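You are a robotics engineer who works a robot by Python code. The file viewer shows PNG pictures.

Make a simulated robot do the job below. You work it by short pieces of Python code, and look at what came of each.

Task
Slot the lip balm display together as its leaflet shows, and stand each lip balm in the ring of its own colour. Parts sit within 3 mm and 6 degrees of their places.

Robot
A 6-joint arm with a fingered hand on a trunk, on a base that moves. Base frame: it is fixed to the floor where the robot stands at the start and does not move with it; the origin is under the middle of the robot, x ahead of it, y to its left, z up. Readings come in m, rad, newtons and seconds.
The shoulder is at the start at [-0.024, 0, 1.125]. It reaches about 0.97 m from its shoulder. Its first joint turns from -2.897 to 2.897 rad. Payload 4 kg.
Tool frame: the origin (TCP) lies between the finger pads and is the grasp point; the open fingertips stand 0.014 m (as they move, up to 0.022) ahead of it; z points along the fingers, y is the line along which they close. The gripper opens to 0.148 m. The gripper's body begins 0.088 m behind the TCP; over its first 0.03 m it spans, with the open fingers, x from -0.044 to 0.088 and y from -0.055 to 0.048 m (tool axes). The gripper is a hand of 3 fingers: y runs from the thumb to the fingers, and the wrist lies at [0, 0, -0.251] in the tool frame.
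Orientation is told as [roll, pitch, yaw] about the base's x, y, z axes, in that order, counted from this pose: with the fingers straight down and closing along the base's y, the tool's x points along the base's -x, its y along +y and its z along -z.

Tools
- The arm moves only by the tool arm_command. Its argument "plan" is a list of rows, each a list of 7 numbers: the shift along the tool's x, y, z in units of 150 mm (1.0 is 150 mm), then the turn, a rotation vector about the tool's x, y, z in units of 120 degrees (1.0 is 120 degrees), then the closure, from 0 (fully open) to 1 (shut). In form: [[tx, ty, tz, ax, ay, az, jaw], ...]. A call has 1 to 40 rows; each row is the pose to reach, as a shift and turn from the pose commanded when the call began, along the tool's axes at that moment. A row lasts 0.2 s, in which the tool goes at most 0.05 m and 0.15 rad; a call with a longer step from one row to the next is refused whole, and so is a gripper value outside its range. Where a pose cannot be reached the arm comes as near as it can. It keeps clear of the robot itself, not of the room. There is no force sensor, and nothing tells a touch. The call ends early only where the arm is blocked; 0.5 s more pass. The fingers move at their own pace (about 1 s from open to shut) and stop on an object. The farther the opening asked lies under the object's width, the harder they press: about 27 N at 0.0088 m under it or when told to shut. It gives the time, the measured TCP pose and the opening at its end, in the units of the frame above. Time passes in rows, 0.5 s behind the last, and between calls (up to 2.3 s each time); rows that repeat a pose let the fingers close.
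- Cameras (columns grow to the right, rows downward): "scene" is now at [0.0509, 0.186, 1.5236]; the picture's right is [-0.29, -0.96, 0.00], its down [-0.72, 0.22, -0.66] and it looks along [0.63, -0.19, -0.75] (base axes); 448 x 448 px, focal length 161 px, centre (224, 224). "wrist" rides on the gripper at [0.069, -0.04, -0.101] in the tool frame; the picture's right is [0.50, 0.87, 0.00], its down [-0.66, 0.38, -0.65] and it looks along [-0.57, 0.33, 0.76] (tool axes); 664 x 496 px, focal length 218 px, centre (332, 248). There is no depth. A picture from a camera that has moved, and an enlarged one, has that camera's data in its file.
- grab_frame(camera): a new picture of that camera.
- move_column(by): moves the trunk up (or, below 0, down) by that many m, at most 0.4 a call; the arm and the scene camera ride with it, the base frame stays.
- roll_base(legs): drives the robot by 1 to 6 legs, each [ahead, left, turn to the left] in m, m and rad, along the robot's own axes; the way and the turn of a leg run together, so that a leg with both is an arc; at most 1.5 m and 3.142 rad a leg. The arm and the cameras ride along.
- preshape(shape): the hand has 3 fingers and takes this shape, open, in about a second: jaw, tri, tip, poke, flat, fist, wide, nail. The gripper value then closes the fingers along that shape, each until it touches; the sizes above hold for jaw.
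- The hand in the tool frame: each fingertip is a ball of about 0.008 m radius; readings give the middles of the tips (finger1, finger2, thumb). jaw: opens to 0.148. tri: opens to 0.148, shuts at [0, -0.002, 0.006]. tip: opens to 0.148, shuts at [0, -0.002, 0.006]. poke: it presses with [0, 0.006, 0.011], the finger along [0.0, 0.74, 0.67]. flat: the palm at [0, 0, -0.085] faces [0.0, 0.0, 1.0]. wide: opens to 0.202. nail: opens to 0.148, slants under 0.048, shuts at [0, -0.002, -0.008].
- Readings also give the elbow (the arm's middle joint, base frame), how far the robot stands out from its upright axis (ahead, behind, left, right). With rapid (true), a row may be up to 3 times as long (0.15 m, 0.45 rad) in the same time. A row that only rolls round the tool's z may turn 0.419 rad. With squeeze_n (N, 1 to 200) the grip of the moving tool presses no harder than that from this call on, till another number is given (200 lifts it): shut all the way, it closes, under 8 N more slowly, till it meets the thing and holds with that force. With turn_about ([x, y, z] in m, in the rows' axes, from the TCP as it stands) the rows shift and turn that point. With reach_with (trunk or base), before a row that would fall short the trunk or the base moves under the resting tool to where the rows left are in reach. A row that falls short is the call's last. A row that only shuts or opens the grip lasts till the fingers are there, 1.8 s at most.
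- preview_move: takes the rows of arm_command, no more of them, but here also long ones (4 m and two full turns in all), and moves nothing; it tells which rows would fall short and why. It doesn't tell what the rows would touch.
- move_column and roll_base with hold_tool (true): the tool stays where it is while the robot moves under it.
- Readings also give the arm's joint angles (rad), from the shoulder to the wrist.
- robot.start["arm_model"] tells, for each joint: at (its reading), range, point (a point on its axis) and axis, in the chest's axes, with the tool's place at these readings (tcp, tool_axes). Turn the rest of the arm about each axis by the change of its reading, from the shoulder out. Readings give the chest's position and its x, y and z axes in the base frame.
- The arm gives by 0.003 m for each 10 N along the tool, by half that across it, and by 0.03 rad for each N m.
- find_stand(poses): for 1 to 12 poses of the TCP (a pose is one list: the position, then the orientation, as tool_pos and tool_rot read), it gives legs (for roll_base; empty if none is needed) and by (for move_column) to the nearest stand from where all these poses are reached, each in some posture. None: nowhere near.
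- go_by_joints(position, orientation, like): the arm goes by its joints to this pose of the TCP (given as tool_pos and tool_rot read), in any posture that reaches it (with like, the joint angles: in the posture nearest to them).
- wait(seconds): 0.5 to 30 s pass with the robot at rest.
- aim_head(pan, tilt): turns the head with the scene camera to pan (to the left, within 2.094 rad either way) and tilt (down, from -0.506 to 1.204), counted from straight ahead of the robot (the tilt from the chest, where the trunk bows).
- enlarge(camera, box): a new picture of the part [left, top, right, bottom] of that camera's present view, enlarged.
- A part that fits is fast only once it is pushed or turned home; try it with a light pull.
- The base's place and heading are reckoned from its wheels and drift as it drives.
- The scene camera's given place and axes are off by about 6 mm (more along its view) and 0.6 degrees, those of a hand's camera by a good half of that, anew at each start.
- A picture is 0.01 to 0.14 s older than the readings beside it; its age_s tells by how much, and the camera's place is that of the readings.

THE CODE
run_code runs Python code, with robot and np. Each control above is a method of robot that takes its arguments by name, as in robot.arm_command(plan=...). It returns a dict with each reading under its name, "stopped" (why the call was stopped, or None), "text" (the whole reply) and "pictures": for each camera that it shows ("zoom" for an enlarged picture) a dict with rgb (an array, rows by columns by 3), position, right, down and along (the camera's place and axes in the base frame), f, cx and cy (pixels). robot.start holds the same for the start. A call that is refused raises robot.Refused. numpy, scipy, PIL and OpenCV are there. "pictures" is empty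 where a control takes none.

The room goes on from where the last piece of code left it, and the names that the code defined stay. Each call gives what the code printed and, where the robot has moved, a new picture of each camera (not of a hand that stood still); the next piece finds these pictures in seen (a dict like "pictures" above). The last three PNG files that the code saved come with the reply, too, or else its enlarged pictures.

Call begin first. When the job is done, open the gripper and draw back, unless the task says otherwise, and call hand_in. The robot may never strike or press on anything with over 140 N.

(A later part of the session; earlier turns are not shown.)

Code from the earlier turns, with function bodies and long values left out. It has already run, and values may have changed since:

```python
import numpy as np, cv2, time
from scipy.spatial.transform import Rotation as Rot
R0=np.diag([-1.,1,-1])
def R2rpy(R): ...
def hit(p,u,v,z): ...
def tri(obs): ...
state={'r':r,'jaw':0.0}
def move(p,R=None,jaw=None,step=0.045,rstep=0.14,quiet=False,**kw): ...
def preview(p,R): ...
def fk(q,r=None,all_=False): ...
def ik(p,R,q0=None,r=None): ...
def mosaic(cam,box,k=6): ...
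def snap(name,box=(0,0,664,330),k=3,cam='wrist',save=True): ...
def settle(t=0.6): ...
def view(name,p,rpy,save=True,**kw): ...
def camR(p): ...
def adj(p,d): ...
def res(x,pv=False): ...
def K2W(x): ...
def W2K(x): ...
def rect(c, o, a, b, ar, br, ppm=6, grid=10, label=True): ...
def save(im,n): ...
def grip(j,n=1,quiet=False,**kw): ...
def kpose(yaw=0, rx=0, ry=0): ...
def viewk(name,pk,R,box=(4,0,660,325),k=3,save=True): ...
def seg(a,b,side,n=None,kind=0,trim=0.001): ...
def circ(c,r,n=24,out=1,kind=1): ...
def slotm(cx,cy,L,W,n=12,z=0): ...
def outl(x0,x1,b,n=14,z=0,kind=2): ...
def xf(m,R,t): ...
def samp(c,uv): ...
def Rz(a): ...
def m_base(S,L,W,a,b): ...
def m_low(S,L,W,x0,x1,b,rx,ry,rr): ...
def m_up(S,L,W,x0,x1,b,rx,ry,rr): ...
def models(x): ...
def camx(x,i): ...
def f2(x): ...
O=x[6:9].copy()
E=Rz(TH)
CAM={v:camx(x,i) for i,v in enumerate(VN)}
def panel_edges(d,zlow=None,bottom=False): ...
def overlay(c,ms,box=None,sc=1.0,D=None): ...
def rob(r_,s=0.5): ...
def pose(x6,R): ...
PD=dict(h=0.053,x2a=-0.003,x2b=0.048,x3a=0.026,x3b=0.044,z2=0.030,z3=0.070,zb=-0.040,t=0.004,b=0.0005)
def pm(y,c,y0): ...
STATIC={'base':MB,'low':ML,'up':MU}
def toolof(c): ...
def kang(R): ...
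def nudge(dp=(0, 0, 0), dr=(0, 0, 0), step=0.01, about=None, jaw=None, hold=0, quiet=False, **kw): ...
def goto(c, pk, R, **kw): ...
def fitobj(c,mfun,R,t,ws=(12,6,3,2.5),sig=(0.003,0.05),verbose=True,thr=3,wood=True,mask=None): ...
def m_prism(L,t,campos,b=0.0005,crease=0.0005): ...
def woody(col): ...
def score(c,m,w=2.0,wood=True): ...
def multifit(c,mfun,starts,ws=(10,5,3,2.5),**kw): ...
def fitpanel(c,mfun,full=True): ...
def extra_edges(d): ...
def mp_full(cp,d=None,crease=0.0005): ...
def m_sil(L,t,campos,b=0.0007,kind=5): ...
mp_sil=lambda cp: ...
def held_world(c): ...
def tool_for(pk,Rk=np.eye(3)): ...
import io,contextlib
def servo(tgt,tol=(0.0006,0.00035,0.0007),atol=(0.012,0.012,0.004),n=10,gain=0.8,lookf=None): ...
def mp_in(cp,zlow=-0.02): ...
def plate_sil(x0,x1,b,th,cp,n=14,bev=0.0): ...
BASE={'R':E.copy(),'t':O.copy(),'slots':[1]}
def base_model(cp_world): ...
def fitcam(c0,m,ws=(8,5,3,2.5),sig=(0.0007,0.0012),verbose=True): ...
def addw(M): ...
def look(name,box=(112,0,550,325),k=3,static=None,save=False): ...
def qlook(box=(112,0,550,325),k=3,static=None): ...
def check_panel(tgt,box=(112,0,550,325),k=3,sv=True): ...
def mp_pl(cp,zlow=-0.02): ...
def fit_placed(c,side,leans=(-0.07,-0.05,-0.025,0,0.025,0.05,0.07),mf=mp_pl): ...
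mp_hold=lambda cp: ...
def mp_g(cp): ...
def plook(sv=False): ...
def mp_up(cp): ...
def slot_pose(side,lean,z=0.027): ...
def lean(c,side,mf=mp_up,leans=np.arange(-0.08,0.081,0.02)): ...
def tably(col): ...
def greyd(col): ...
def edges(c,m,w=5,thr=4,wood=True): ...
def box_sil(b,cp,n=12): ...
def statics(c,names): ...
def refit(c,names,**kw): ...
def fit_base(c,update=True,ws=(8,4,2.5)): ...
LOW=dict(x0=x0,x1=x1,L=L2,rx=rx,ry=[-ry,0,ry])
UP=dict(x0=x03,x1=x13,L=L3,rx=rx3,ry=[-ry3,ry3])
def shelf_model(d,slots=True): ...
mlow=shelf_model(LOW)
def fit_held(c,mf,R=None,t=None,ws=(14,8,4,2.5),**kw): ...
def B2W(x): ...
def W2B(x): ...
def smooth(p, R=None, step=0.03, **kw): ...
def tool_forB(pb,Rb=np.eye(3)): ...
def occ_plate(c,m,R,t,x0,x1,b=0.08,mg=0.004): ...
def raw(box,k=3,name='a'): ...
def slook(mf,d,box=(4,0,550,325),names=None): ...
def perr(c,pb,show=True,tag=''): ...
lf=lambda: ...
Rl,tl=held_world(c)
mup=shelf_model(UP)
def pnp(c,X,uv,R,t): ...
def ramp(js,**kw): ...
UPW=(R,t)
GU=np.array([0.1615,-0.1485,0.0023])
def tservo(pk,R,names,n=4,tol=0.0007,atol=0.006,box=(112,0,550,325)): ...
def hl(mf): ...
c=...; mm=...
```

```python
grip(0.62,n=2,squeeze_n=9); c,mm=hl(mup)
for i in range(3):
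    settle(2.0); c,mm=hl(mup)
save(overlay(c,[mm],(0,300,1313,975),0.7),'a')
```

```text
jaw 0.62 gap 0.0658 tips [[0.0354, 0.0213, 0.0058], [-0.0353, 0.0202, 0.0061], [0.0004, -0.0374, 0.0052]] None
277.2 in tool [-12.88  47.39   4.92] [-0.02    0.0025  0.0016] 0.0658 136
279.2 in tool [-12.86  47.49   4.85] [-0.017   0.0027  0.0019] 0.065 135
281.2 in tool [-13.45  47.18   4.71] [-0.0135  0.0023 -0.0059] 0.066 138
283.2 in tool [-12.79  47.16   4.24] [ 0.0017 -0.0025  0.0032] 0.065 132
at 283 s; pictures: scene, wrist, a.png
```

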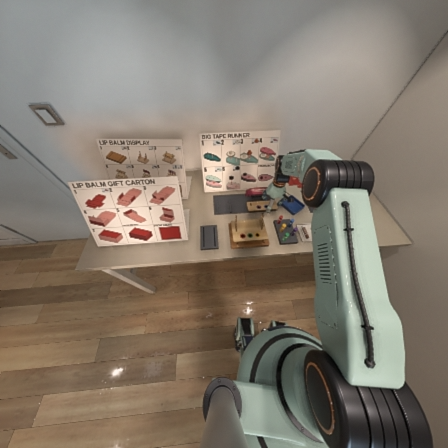

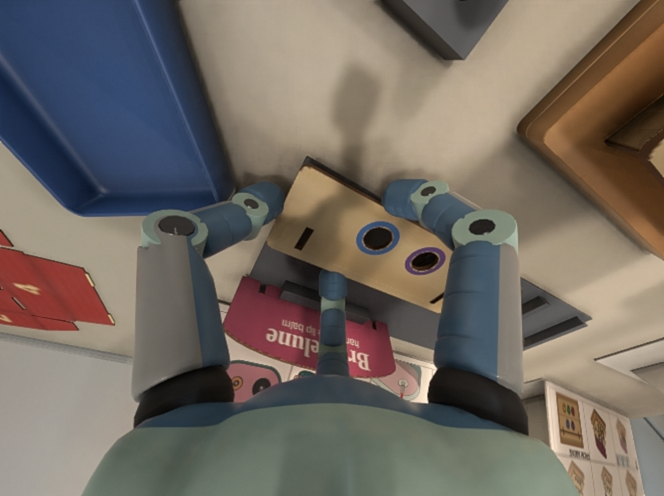

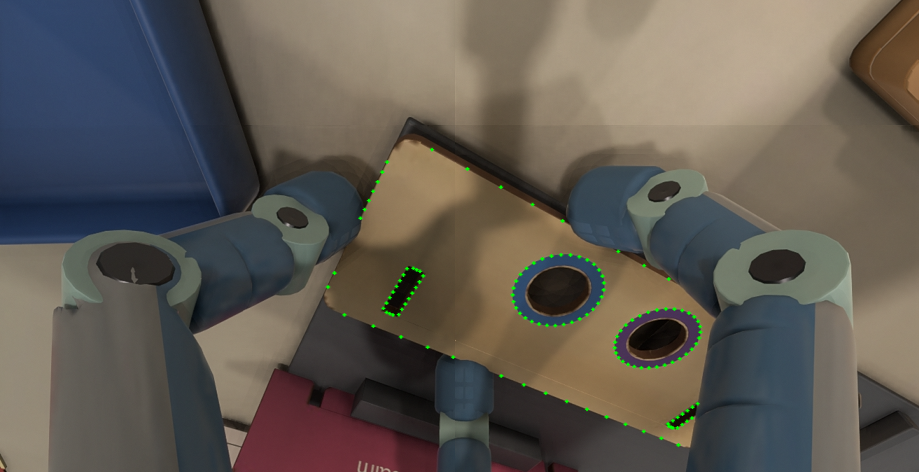

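```python
grip(0.62,n=2,squeeze_n=3.5); c,mm=hl(mup)
for i in range(5):
    settle(1.5); c,mm=hl(mup); print('    ',state['r']['fingertips'])
save(overlay(c,[mm],(0,300,1313,975),0.7),'a')
```

```text
jaw 0.62 gap 0.0669 tips [[0.0356, 0.0213, 0.0058], [-0.0363, 0.0214, 0.0064], [0.0001, -0.0397, 0.0054]] None
284.1 in tool [-12.95  46.83   4.92] [-0.007  -0.0003 -0.0002] 0.0669 141
285.6 in tool [-13.27  46.8    4.94] [-0.01   -0.0002 -0.0021] 0.0671 143
     [[0.0356, 0.0213, 0.0058], [-0.0363, 0.0214, 0.0064], [0.0001, -0.0397, 0.0054]]
287.1 in tool [-13.27  46.8    4.94] [-0.01   -0.0002 -0.0021] 0.0671 143
     [[0.0356, 0.0213, 0.0058], [-0.0363, 0.0214, 0.0064], [0.0001, -0.0397, 0.0054]]
288.6 in tool [-13.27  46.8    4.94] [-0.01   -0.0002 -0.0021] 0.0671 143
     [[0.0356, 0.0213, 0.0058], [-0.0363, 0.0214, 0.0064], [0.0001, -0.0397, 0.0054]]
290.1 in tool [-13.24  46.79   4.94] [-0.0099 -0.     -0.0014] 0.0671 143
     [[0.0356, 0.0213, 0.0058], [-0.0363, 0.0214, 0.0064], [0.0001, -0.0397, 0.0054]]
291.6 in tool [-13.16  46.72   4.88] [-0.0092 -0.0003  0.0007] 0.0673 140
     [[0.0356, 0.0213, 0.0058], [-0.0363, 0.0214, 0.0064], [0.0003, -0.041, 0.0045]]
at 292 s; pictures: scene, wrist, a.png
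```

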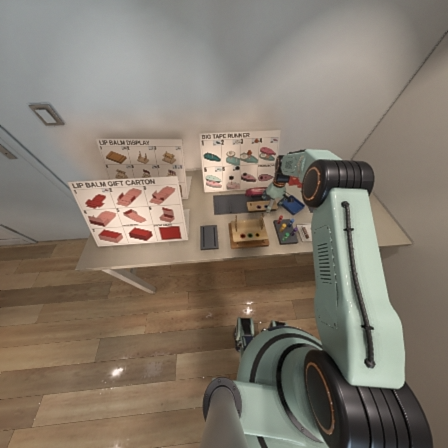

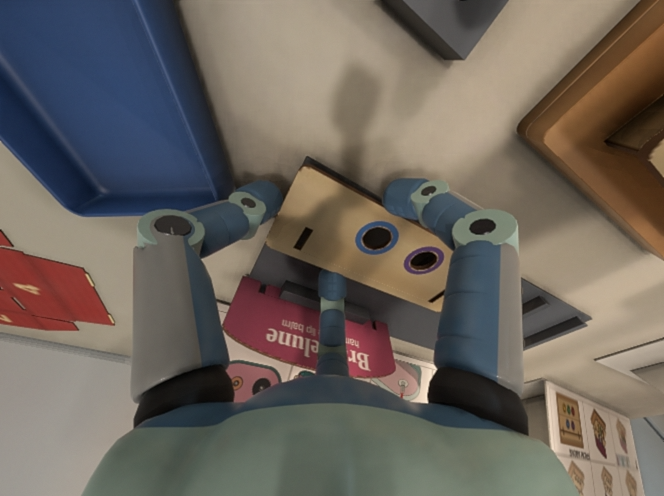

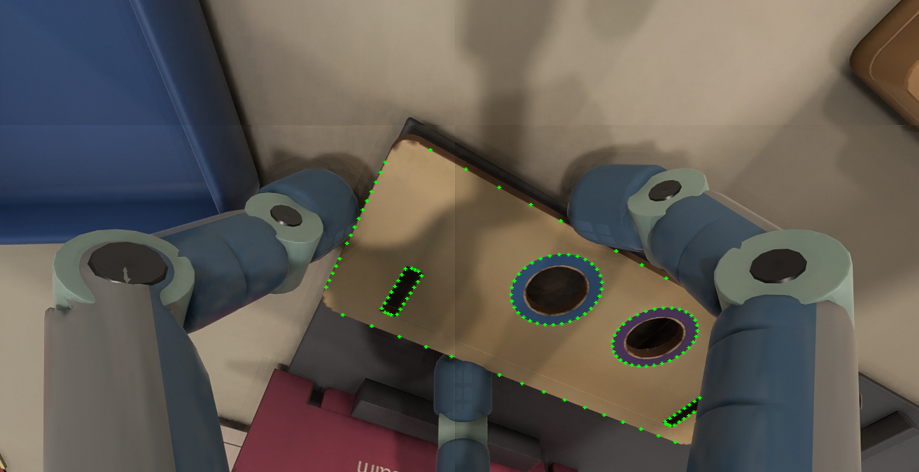

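```python
smooth(K2W([0.160,-0.148,0.130]),step=0.02)
p,R=tool_forB([0.035+0.06,0,0.125]); smooth(p,R,step=0.022)
LOWP={'R':Rl,'t':tl}
STATIC['low']=lambda cp:xf(mlow(LOWP['R'].T@(cp-LOWP['t'])),LOWP['R'],LOWP['t'])
_bm=base_model
def base_vis(cp):
    m=_bm(cp); c_={'position':cp}
    return m[~occ_plate(c_,m,LOWP['R'],LOWP['t'],LOW['x0'],LOW['x1'],mg=0.002)]
STATIC['base']=base_vis
c=slook(mup,UP,box=(4,0,660,325))
def mp_top(cp):
    m=m_sil(panel_edges(PD,-0.02)[2:7],PD['t'],cp,PD['b'],kind=3); return m[m[:,2]>0.006]
_,_,m1=lean(c,1,mp_top); _,_,m2=lean(c,-1,mp_top)
save(overlay(c,[c['mm'],c['pm'],m1,m2],None,1),'a')
```

```text
-> kit [ 162.2 -150.   129. ] [-0.003  0.009 -0.   ] gap 0.0673 stopped None
-> kit [ 79.7 -46.  129.7] [ 0.01  -0.004  0.001] gap 0.0673 stopped None
   in tool [-13.17  46.75   4.87] [-0.0095 -0.0013  0.0006] tool [ 80.41 -45.54 129.11] (282, 257) 138
panel 1 lean [0.0108 0.0016 0.0006] org [ 0.58 59.98 26.99] tip [35.69 59.25 96.93] n 20 sc 18.0
panel -1 lean [ 0.0012  0.0011 -0.0006] org [  0.46 -59.89  27.  ] tip [ 35.54 -60.    96.97] n 33 sc 27.5
at 297 s; pictures: scene, wrist, a.png
```

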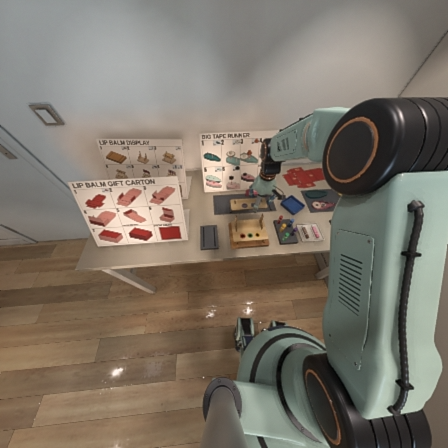

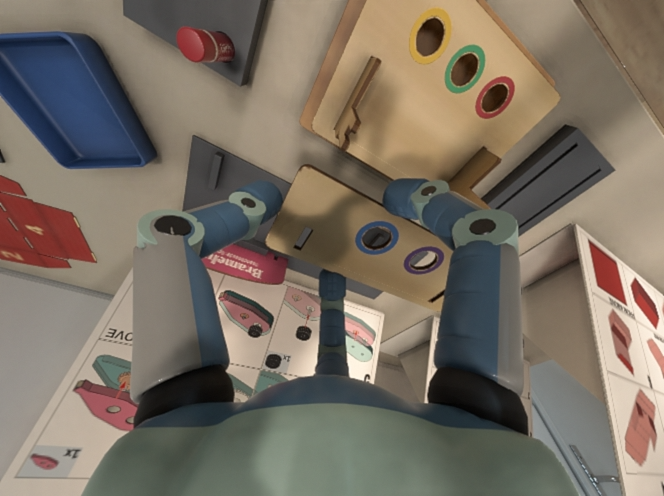

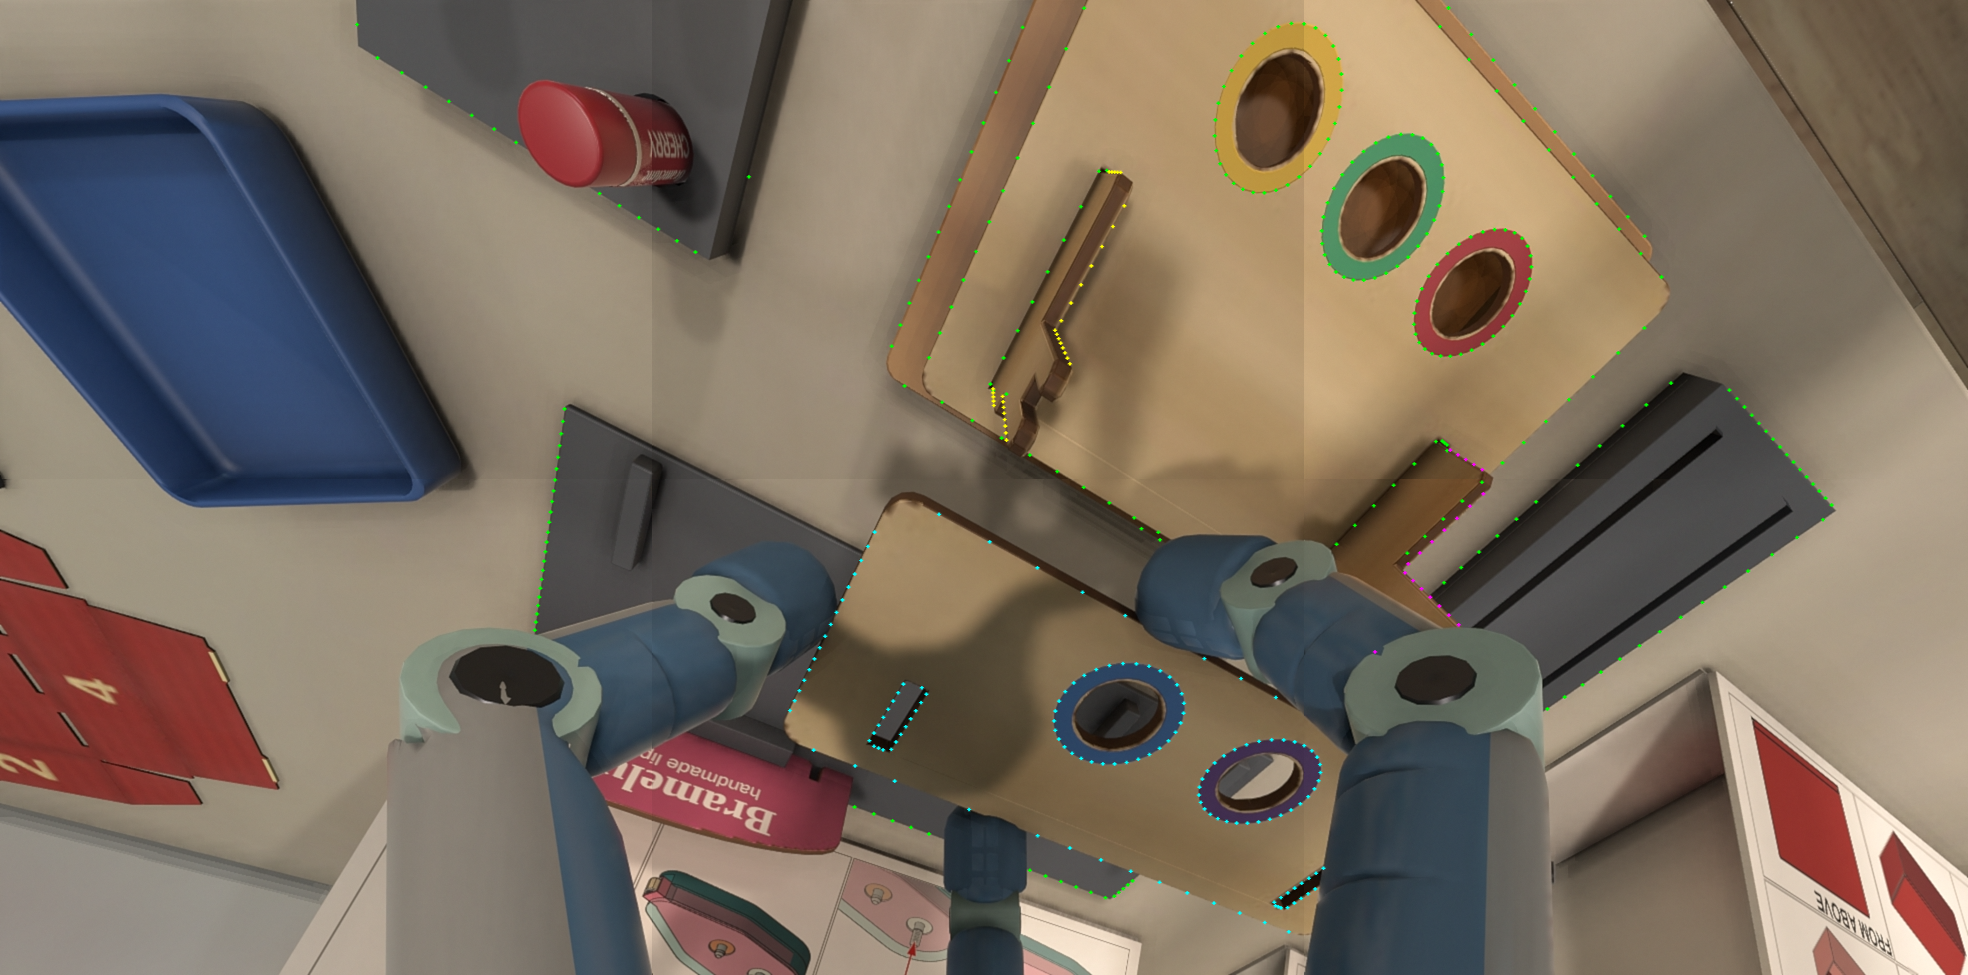

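```python
lf=lambda:slook(mup,UP)
tg=np.array([0.0354,-0.0002,0.0])
e,a,pw=perr(c,tg+[0,0,0.117]); nudge(-e,-a,about=pw,step=0.012,hold=2)
c=servo(tg+[0,0,0.110],n=3,tol=(0.0015,0.001,0.0015),atol=(0.008,0.012,0.006),lookf=lf)
c=servo(tg+[0,0,0.1035],n=9,tol=(0.0007,0.00035,0.001),atol=(0.008,0.012,0.007),lookf=lf)
c6=raw((250,190,360,272),k=6)
im=overlay(c6,[xf(mup(held_world(c6)[0].T@(c6['position']-held_world(c6)[1])),*held_world(c6))])
c6b=adj(c6,np.zeros(6)); 
for kk in ('position','right','down','along'): c6b[kk]=c[kk]
pr=np.array([B2W([0.0354+dx,-0.0599+dy,0.097+dz]) for dx,dz in ((-0.009,-0.002),(-0.007,0),(-0.0026,-0.001),(0.0026,-0.001),(0.007,0),(0.009,-0.002)) for dy in (-0.002,0.002)])
save(overlay(c6b,[np.c_[pr,np.zeros((len(pr),7))]],(150,120,480,400),3),'b')
save(overlay(c,[c['mm'],c['pm']],None,0.7),'a')
```

```text
err mm [58.78  0.58  7.76] mrad [ 0.4 -6.6 -2. ]
-> kit [ 22.1 -46.4 121.2] [ 0.011  0.002 -0.   ] gap 0.0673 stopped None
   in tool [-13.16  46.77   4.91] [-0.01   -0.0013  0.0007] tool [ 22.53 -46.85 120.93] (247, 243) 135
0 err mm [ 0.86 -0.49  6.49] mrad [ 0.3 -0.3 -2. ]
   in tool [-13.16  46.77   4.9 ] [-0.0101 -0.0013  0.0007] tool [ 22.39 -46.69 115.98] (246, 235) 137
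1 err mm [ 0.73 -0.33  1.56] mrad [ 0.6  0.3 -2.2]
   in tool [-13.15  46.76   4.9 ] [-0.01   -0.0012  0.0007] tool [ 21.56 -45.55 113.88] (244, 231) 137
2 err mm [-0.1   0.8  -0.55] mrad [ 0.4  0.5 -2.1]
   in tool [-13.15  46.76   4.9 ] [-0.01   -0.0012  0.0008] tool [ 21.56 -45.55 113.89] (244, 231) 136
0 err mm [-0.1   0.8   5.95] mrad [ 0.4  0.5 -2. ]
   in tool [-13.16  46.77   4.91] [-0.0098 -0.0012  0.0008] tool [ 21.52 -45.56 109.81] (240, 226) 139
1 err mm [-0.14  0.8   1.86] mrad [ 0.8  0.8 -1.9]
   in tool [-13.16  46.77   4.92] [-0.0098 -0.0013  0.0007] tool [ 21.4  -47.12 108.16] (236, 213) 141
2 err mm [-0.26 -0.76  0.21] mrad [ 0.7  0.5 -2.2]
   in tool [-13.16  46.77   4.92] [-0.0099 -0.0012  0.0007] tool [ 22.4  -47.19 108.05] (239, 219) 140
3 err mm [ 0.74 -0.83  0.09] mrad [ 0.4  0.6 -2.2]
   in tool [-13.16  46.77   4.92] [-0.0099 -0.0011  0.0008] tool [ 22.52 -46.14 107.99] (237, 223) 140
4 err mm [0.85 0.21 0.03] mrad [ 0.4  1.  -2. ]
   in tool [-13.16  46.77   4.91] [-0.01   -0.0011  0.0007] tool [ 21.52 -46.12 107.95] (236, 224) 140
5 err mm [-0.15  0.24  0.01] mrad [ 0.7  0.6 -2.1]
at 303 s; pictures: scene, wrist, b.png, a.png
```

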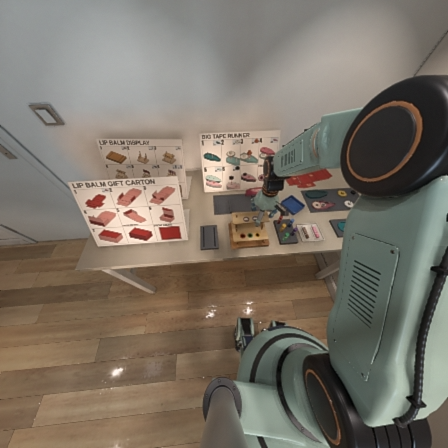

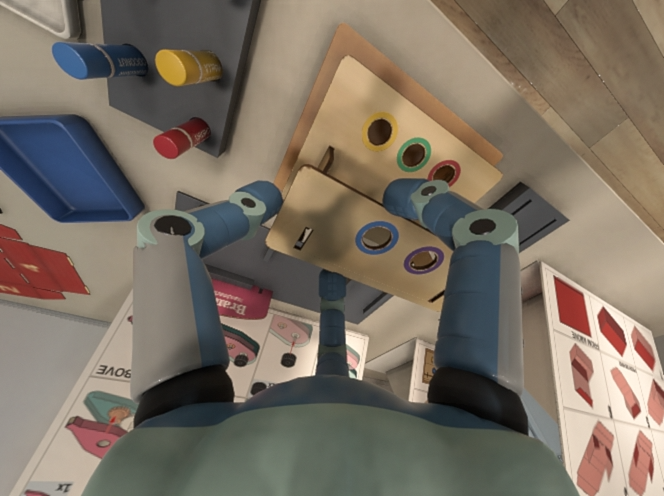

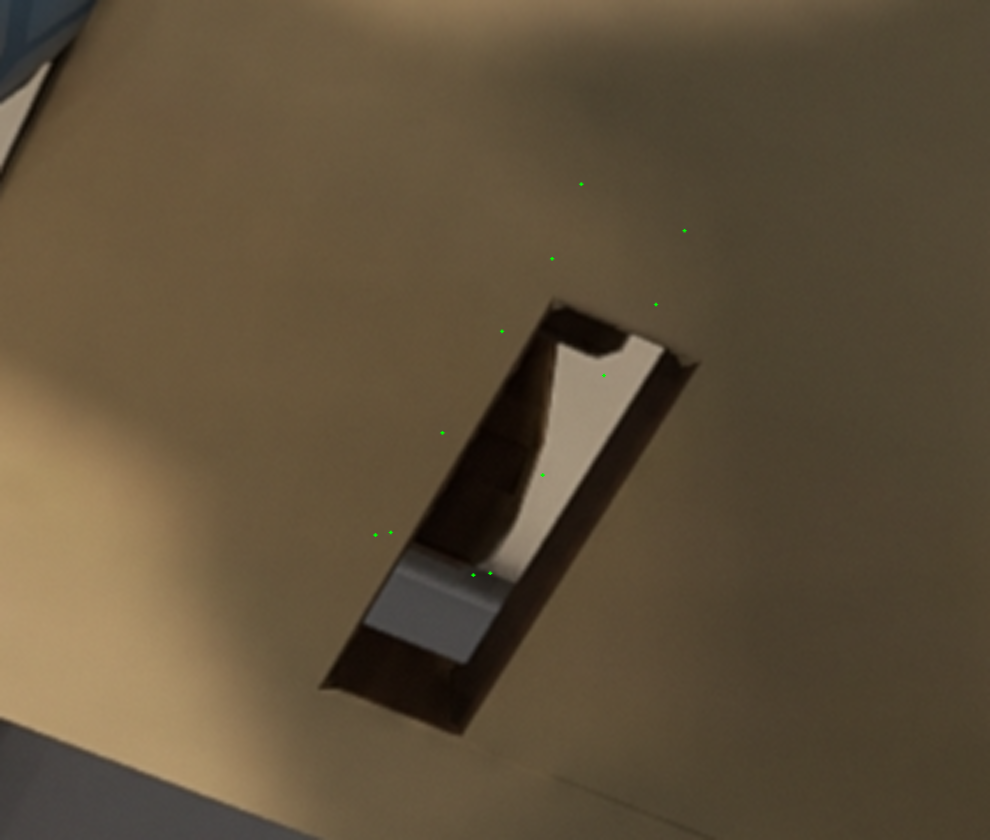

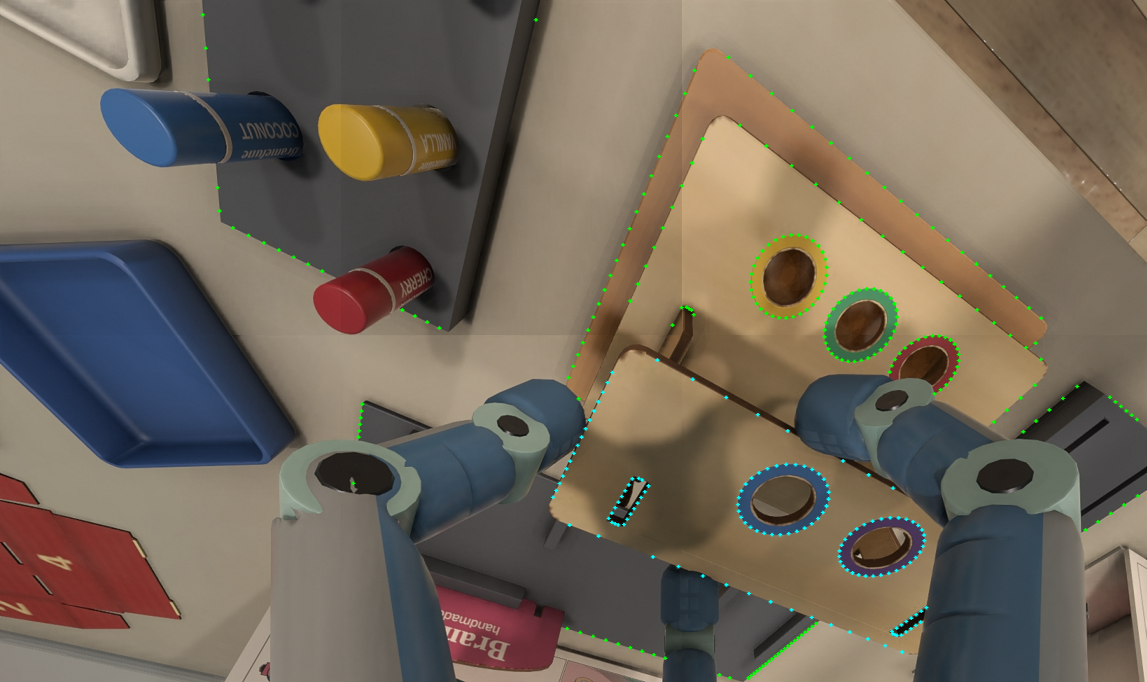

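```python
nudge([0,-0.0001,-0.0045],step=0.001,hold=2)
c=lf(); e,a,pw=perr(c,tg+[0,0,0.101])
if abs(state['held'][1][2]-0.0049)<0.0005:
    nudge([0,0,-0.003],step=0.001,hold=2); c=lf(); perr(c,tg+[0,0,0.101])
c6=raw((250,190,470,350),k=6); save(c6['rgb'],'b')
```

```text
-> kit [ 22.  -46.4 103.2] [ 0.011  0.002 -0.   ] gap 0.0673 stopped None
   in tool [-13.16  46.76   4.92] [-0.0099 -0.001   0.0006] tool [ 21.56 -46.04 103.72] (227, 209) 140
 err mm [-0.1   0.31 -1.74] mrad [ 0.4  0.7 -2.2]
-> kit [ 22.1 -46.5 101.4] [ 0.011  0.002 -0.   ] gap 0.0673 stopped None
   in tool [-13.16  46.76   4.93] [-0.0105 -0.0009  0.0003] tool [ 21.6  -46.86 100.71] (227, 213) 140
 err mm [-0.05 -0.51 -4.78] mrad [-0.7  0.9 -2.8]
at 306 s; pictures: scene, wrist, b.png
```

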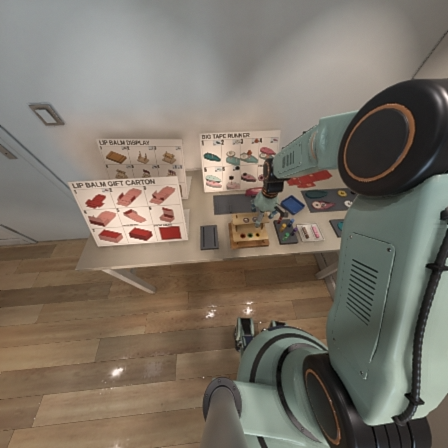

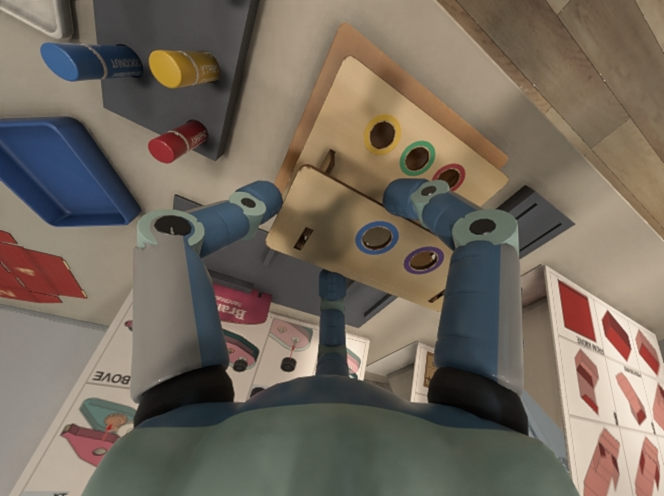

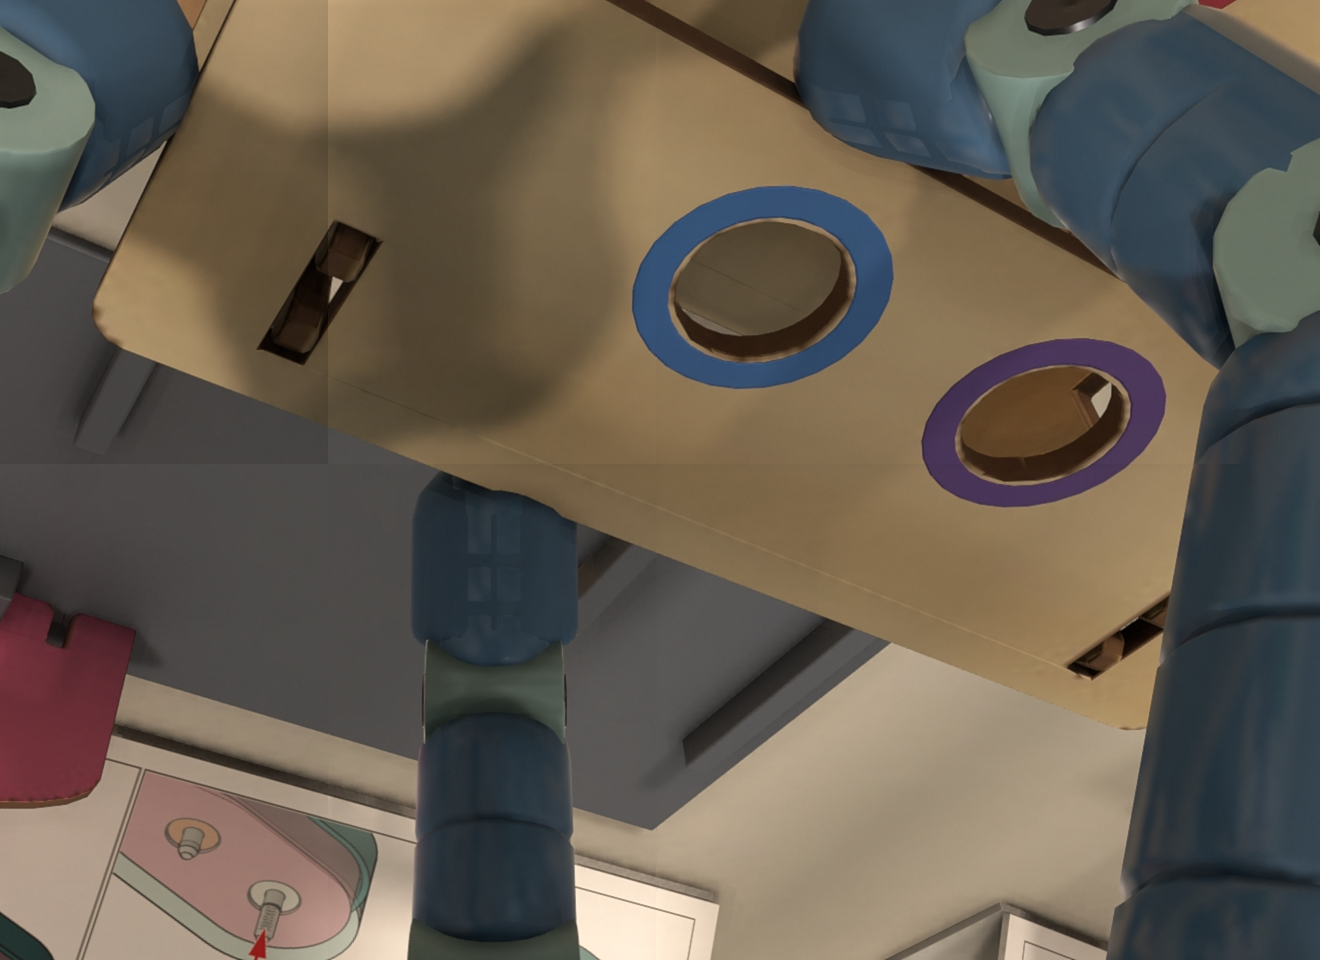

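```python
for z in (0.090,0.083,0.076,0.069,0.0635):
    e,a,pw=perr(c,tg+[0,0,z],show=False)
    nudge(-e*[0.5,0.5,1],step=0.002,hold=2,quiet=True); c=lf(); e,a,pw=perr(c,tg+[0,0,z])
    if abs(state['held'][1][2]-0.0049)>0.001: print('slip'); break
save(overlay(c,[c['mm'],c['pm']],None,0.7),'a')
```

```text
in tool [-13.18  46.76   4.94] [-0.0113 -0.0005  0.0012] tool [ 21.22 -45.48  94.66] (218, 181) 133
 err mm [-0.44  0.88  0.22] mrad [ 0.2  1.8 -1.4]
   in tool [-13.16  46.78   4.95] [-0.0102 -0.0006  0.0009] tool [ 21.48 -46.78  87.7 ] (207, 180) 129
 err mm [-0.15 -0.42  0.21] mrad [ 0.2  1.8 -2.6]
   in tool [-13.16  46.77   4.95] [-0.01   -0.0005  0.0009] tool [ 21.87 -45.92  80.24] (188, 160) 128
 err mm [ 0.23  0.43 -0.23] mrad [ 0.9  1.9 -2.2]
   in tool [-13.16  46.78   4.93] [-0.0106 -0.0017  0.0011] tool [ 21.55 -45.81  72.8 ] (174, 132) 125
 err mm [-0.13  0.57 -0.61] mrad [ 1.2  0.7 -1.4]
   in tool [-13.15  46.77   4.98] [-0.0103  0.0002  0.0007] tool [ 22.02 -45.79  68.93] (173, 140) 124
 err mm [0.33 0.58 0.93] mrad [ 0.9  2.9 -1.8]
at 312 s; pictures: scene, wrist, a.png
```

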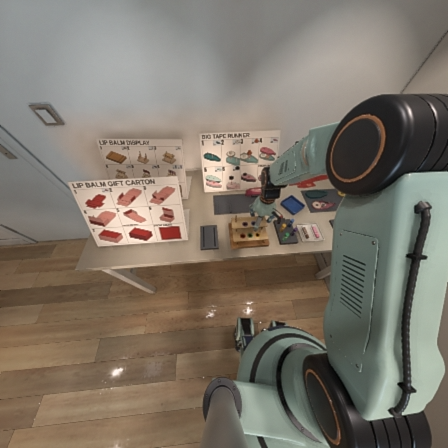

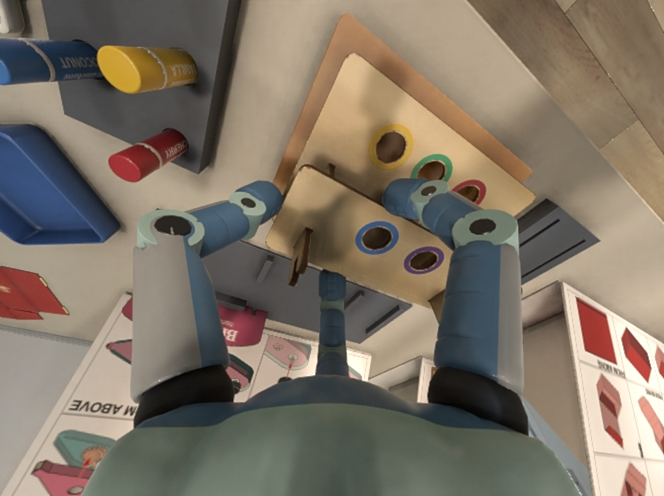

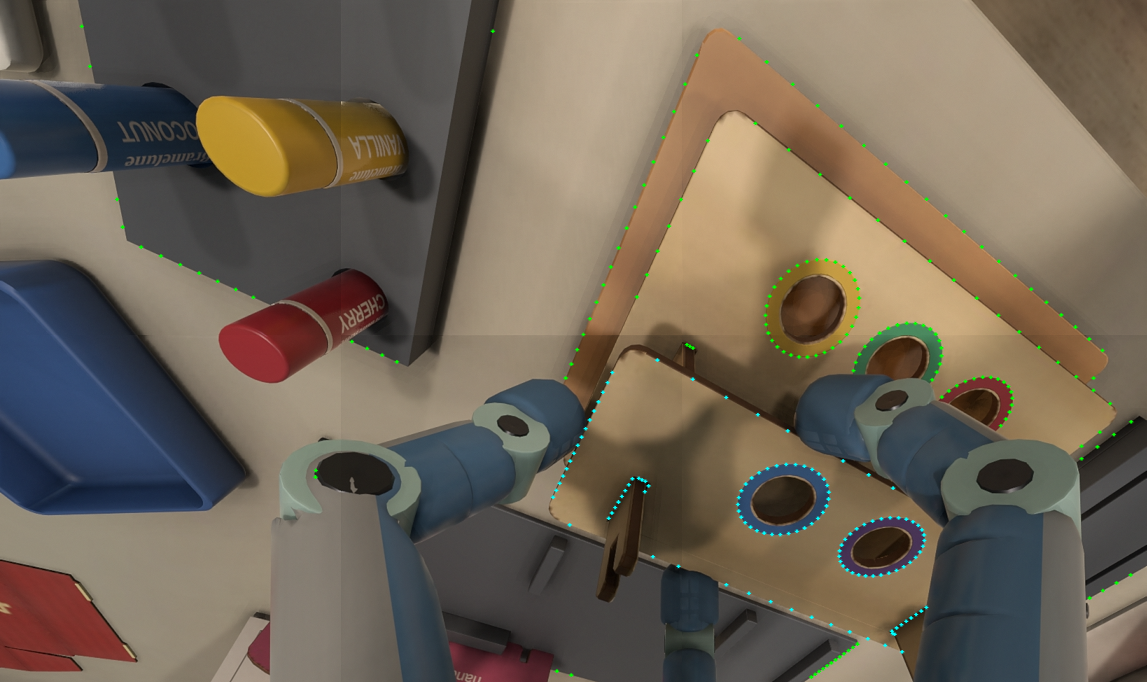

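```python
nudge([-0.0001,-0.0004,-0.0036],step=0.001,hold=2); c=lf(); perr(c,tg+[0,0,0.061])
grip(0.62,n=2,squeeze_n=2)
grip(0.48,n=2); grip(0.36,n=2)
c=lf(); perr(c,tg+[0,0,0.061])
UPP=dict(zip('Rt',held_world(c))); state.pop('held')
nudge([0,0,0.015],step=0.005); nudge([0,0,0.07],step=0.015)
move(K2W([0.0,0.0,0.155]),kpose(-0.5236),step=0.03); grip(0.0); settle()
c=look('w2',box=(4,0,660,325),static=['ph','bh','pl','base'],save=True)
```

```text
-> kit [ 19.7 -47.9  65.5] [ 0.011  0.002 -0.   ] gap 0.0672 stopped None
   in tool [-13.11  46.79   4.57] [-0.008   0.0007  0.0004] tool [ 21.49 -46.71  64.69] (149, 115) 127
 err mm [-0.22 -0.33 -0.39] mrad [ 3.3  3.4 -2.6]
jaw 0.62 gap 0.0679 tips [[0.0366, 0.0201, 0.0061], [-0.0373, 0.0198, 0.0059], [0.0001, -0.0416, 0.0054]] None
jaw 0.48 gap 0.0763 tips [[0.0399, 0.023, 0.006], [-0.0398, 0.0226, 0.0056], [-0.0002, -0.0465, 0.0043]] None
jaw 0.36 gap 0.094 tips [[0.0481, 0.0262, 0.006], [-0.0477, 0.0282, 0.0065], [-0.0003, -0.0548, 0.0064]] None
   in tool [-12.97  46.96   4.33] [-0.0088  0.0013 -0.0004] tool [ 21.02 -46.68  64.69] (119, 97) 134
 err mm [-0.81 -0.14 -0.18] mrad [ 1.8  3.9 -3.8]
-> kit [ 21.3 -46.2  80. ] [ 0.011  0.002 -0.   ] gap 0.0941 stopped None
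-> kit [ 20.6 -45.7 149.6] [ 0.011  0.002 -0.   ] gap 0.0941 stopped None
t 319.8 pos [0.4457, 0.1401, 0.975] rot [0.001, -0.005, -0.34] gap 0.0941 q [-0.302, 0.375, 0.0, 1.827, -0.059, 0.81, -0.892] stopped None
jaw 0.0 gap 0.147 tips [[0.0714, 0.0405, 0.0058], [-0.0712, 0.0412, 0.006], [-0.0001, -0.0831, 0.0064]] None
camfit n 174 inl 171 med 0.09 d [-0.18  0.11  0.08  0.03  0.9  -0.39]
tool(kit mm) [  0.98  -1.86 155.58] ang [-0.0011 -0.0023 -0.5185]  reading [  0.4  -2.3 156.4] [-0.002 -0.003 -0.519]
at 321 s; pictures: scene, wrist, w2.png
```

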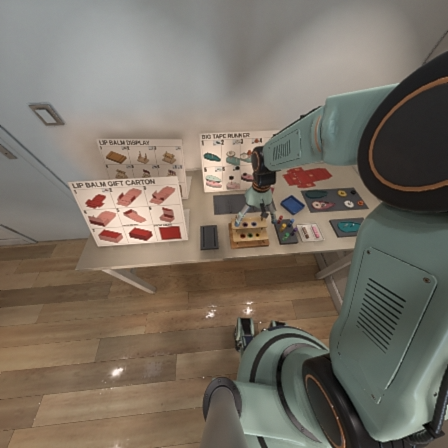

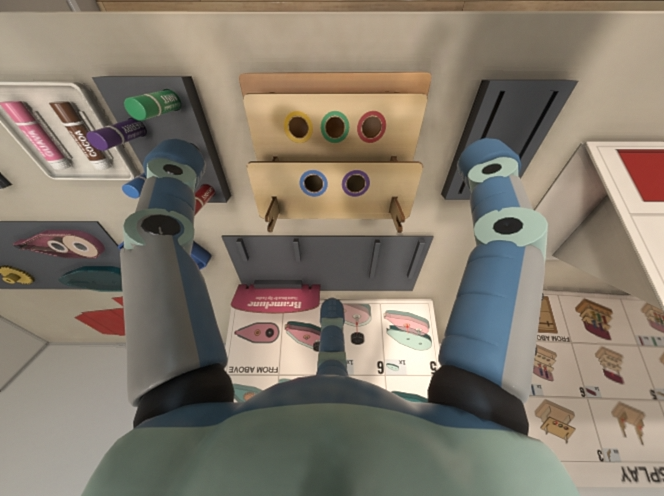

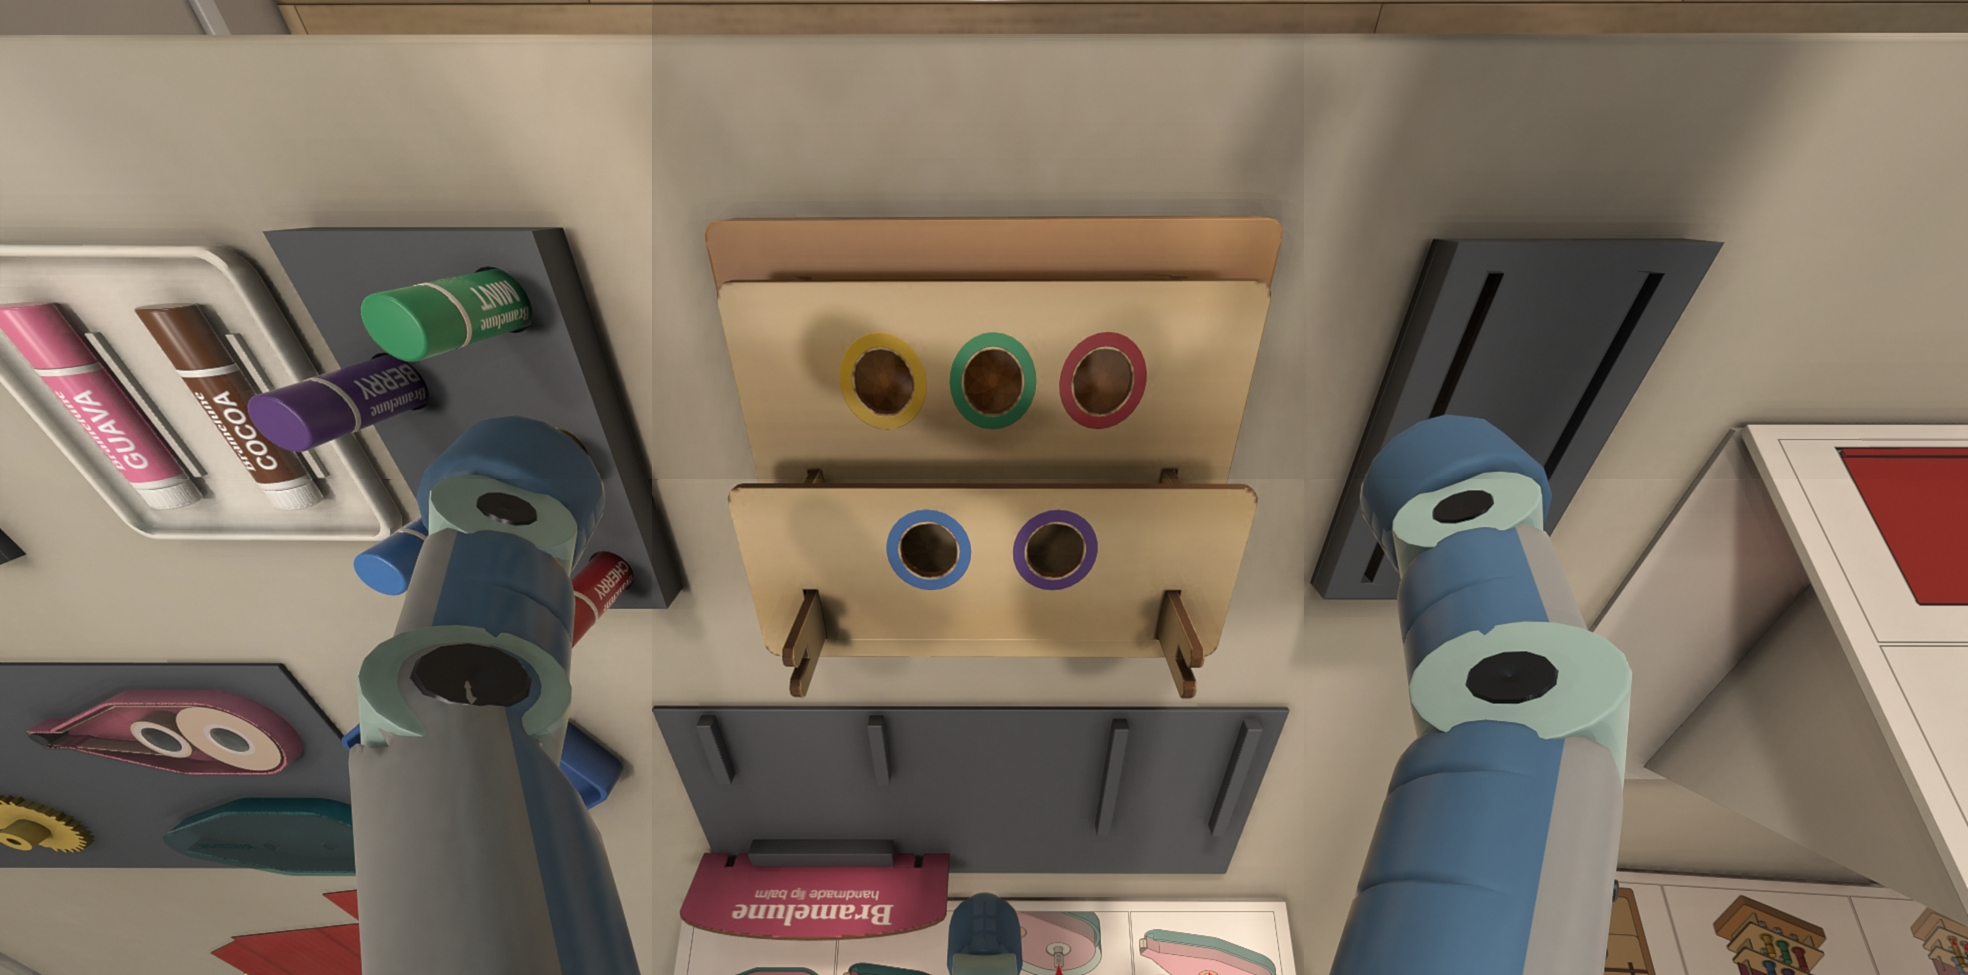

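```python
def fit_shelf(c,P_,d,mask=None,update=True):
    mf=shelf_model(d,slots=False)
    R,t,mm=fitobj(c,mf,P_['R'],P_['t'],ws=(8,4,2.5),sig=(np.array([0.005,0.005,0.0002]),np.array([0.003,0.003,0.05])),mask=mask,verbose=False)
    print('shelf',(W2B(t)*1000).round(2),(Rot.from_matrix(BASE['R'].T@R).as_rotvec()*1000).round(1),len(mm))
    if update: P_['R'],P_['t']=R,t
    return mm
under_up=lambda c,m:~occ_plate(c,m,UPP['R'],UPP['t'],UP['x0'],UP['x1'],mg=0.002)
m3=fit_shelf(c,UPP,UP); m4=fit_shelf(c,LOWP,LOW,under_up)
def mp_pr(cp):
    return m_sil([((0.026,0.036),(0.026,0.068),(-1,0),12),((0.044,0.036),(0.044,0.068),(1,0),12)],PD['t'],cp,PD['b'],kind=3)
_,_,m1=lean(c,1,mp_pr); _,_,m2=lean(c,-1,mp_pr)
for n,ob in {'notchL top':[('v4',1151,724),('v3',792,699),('v5',233,101),('v8',269,169),('w2',919,866)],'notchR top':[('v4',927,726),('v2',722,866),('w2',730,866)]}.items():
    X,e=tri([(CAM[v],u,w) for v,u,w in ob]); print(n,(W2K(X)*1000).round(1),e)
save(rect(CAM['v4'],K2W([0.252,-0.105,0]),-E[:,1],E[:,2],(-95,95),(-25,55),ppm=7),'a')
for z in (0.03,0.10):
    print(ik(K2W([0.257,-0.105,z]),kpose(-np.pi/2),[-0.1,0.9,0,1,0,1,0]))
print(robot.find_stand(poses=[list(K2W([0.257,-0.105,z]))+list(R2rpy(kpose(-np.pi/2))) for z in (0.03,0.13)])['text'])
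```

```text
shelf [34.42 -0.33 60.74] [ 1.   3.  -3.9] 126
shelf [22.35  0.07 30.63] [-0.2 -0.9  0. ] 127
panel 1 lean [-0.0035  0.0048  0.0031] org [ 0.31 59.65 26.99] tip [35.64 60.01 96.83] n 24 sc 22.7
panel -1 lean [ 0.0024  0.0038 -0.0014] org [  0.34 -60.28  26.99] tip [ 35.6  -60.5   96.86] n 24 sc 23.7
notchL top [254.6 -45.1  -5.8] [0.0003, 0.0006, 0.0005, 0.0007, 0.0011]
notchR top [ 254.3 -165.4   -5.5] [0.0002, 0.0004, 0.0003]
(array([-0.1155,  1.3738,  0.    ,  0.2106, -0.0154,  1.3686, -0.0653]), 0.0146)
(array([-0.117 ,  1.2784,  0.    ,  0.2106, -0.0155,  1.4619, -0.0653]), 0.0151)
legs: [[0.225, 0.0, 0.0]]
by: 0.0
at 321 s; pictures: scene, wrist, a.png
```

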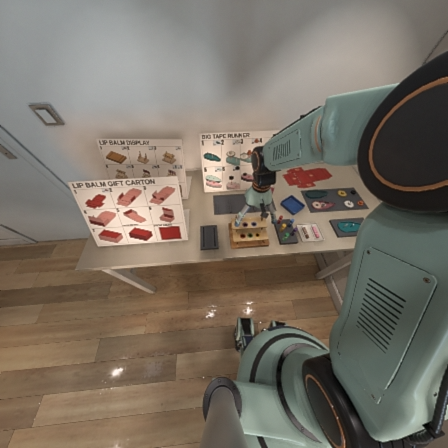

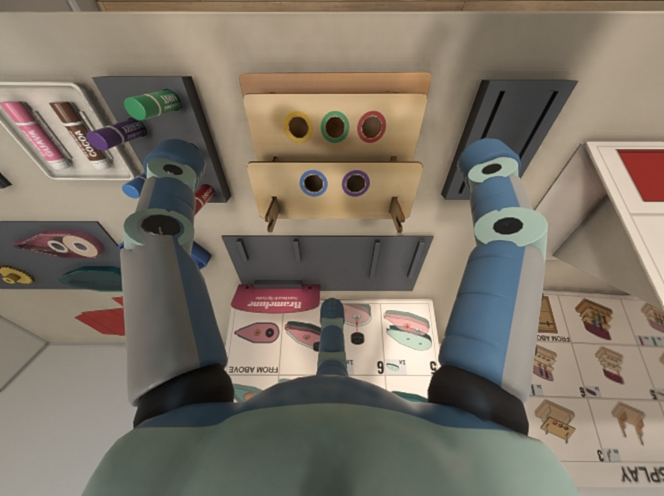

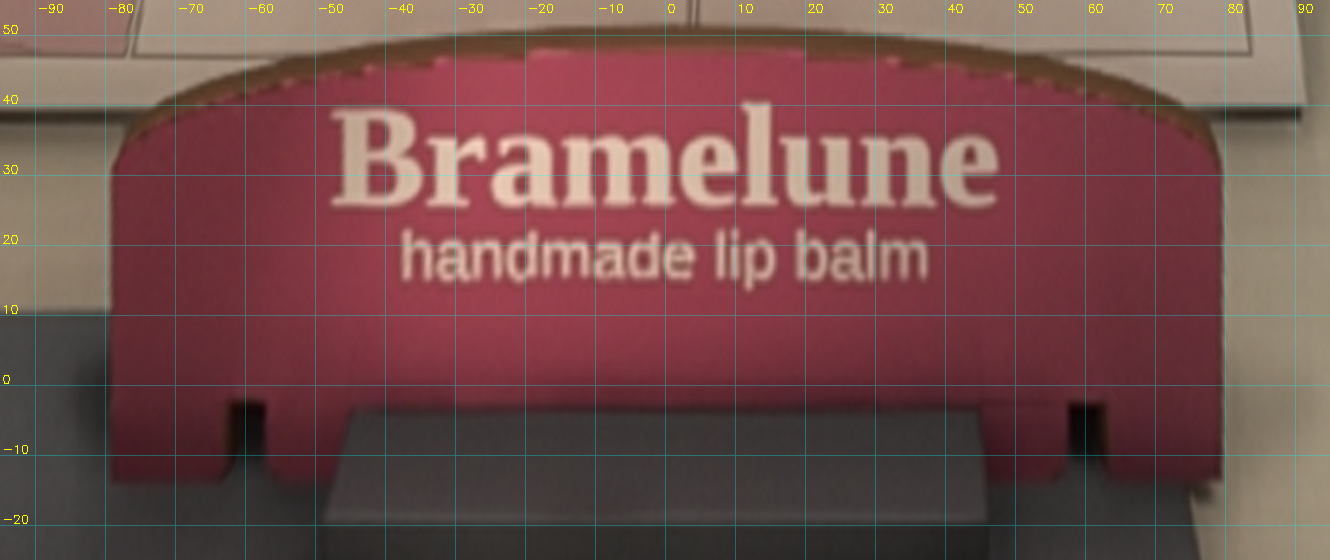

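```python
nudge([0,0,0.05],step=0.025)
r=robot.move_column(by=-0.06); state['r']=r; print(r['text'])
for z in (0.03,0.12):
    print(ik(K2W([0.260,-0.105,z]),kpose(-np.pi/2),[-0.1,0.9,0,1,0,1,0]))
```

```text
-> kit [  0.5  -1.5 205.6] [-0.002 -0.005 -0.519] gap 0.147 stopped None
time_s: 323.6
tool_pos: [0.4462, 0.1409, 0.9625]
tool_rot: [-0.001, -0.003, -0.337]
finger_gap: 0.147
shape: jaw
fingertips: [[0.0714, 0.0405, 0.0058], [-0.0712, 0.0412, 0.006], [-0.0005, -0.0819, 0.0055]]
joint angles: [-0.305, 0.29, 0.0, 1.737, -0.066, 0.951, -0.894]
elbow: [0.1572, 0.0446, 1.3838]
trunk travel left (down, up): [-0.215, 0.102]
robot x, y, heading: [0.0005, -0.0, 0.001]
stands out: [0.537, 0.304, 0.335, 0.26]
chest position: [-0.0651, -0.0003, 1.0706]
chest axes: [[0.985, 0.0, -0.1727], [0.0, 1.0, 0.0], [0.1727, 0.0, 0.985]]
head pan, tilt: [0.101, 0.998]
(array([-0.1161,  1.2529,  0.    ,  0.2106, -0.0202,  1.416 , -0.0664]), 0.023)
(array([-0.1187,  1.1319,  0.    ,  0.2106, -0.0207,  1.514 , -0.0663]), 0.0289)
at 324 s; pictures: scene, wrist
```

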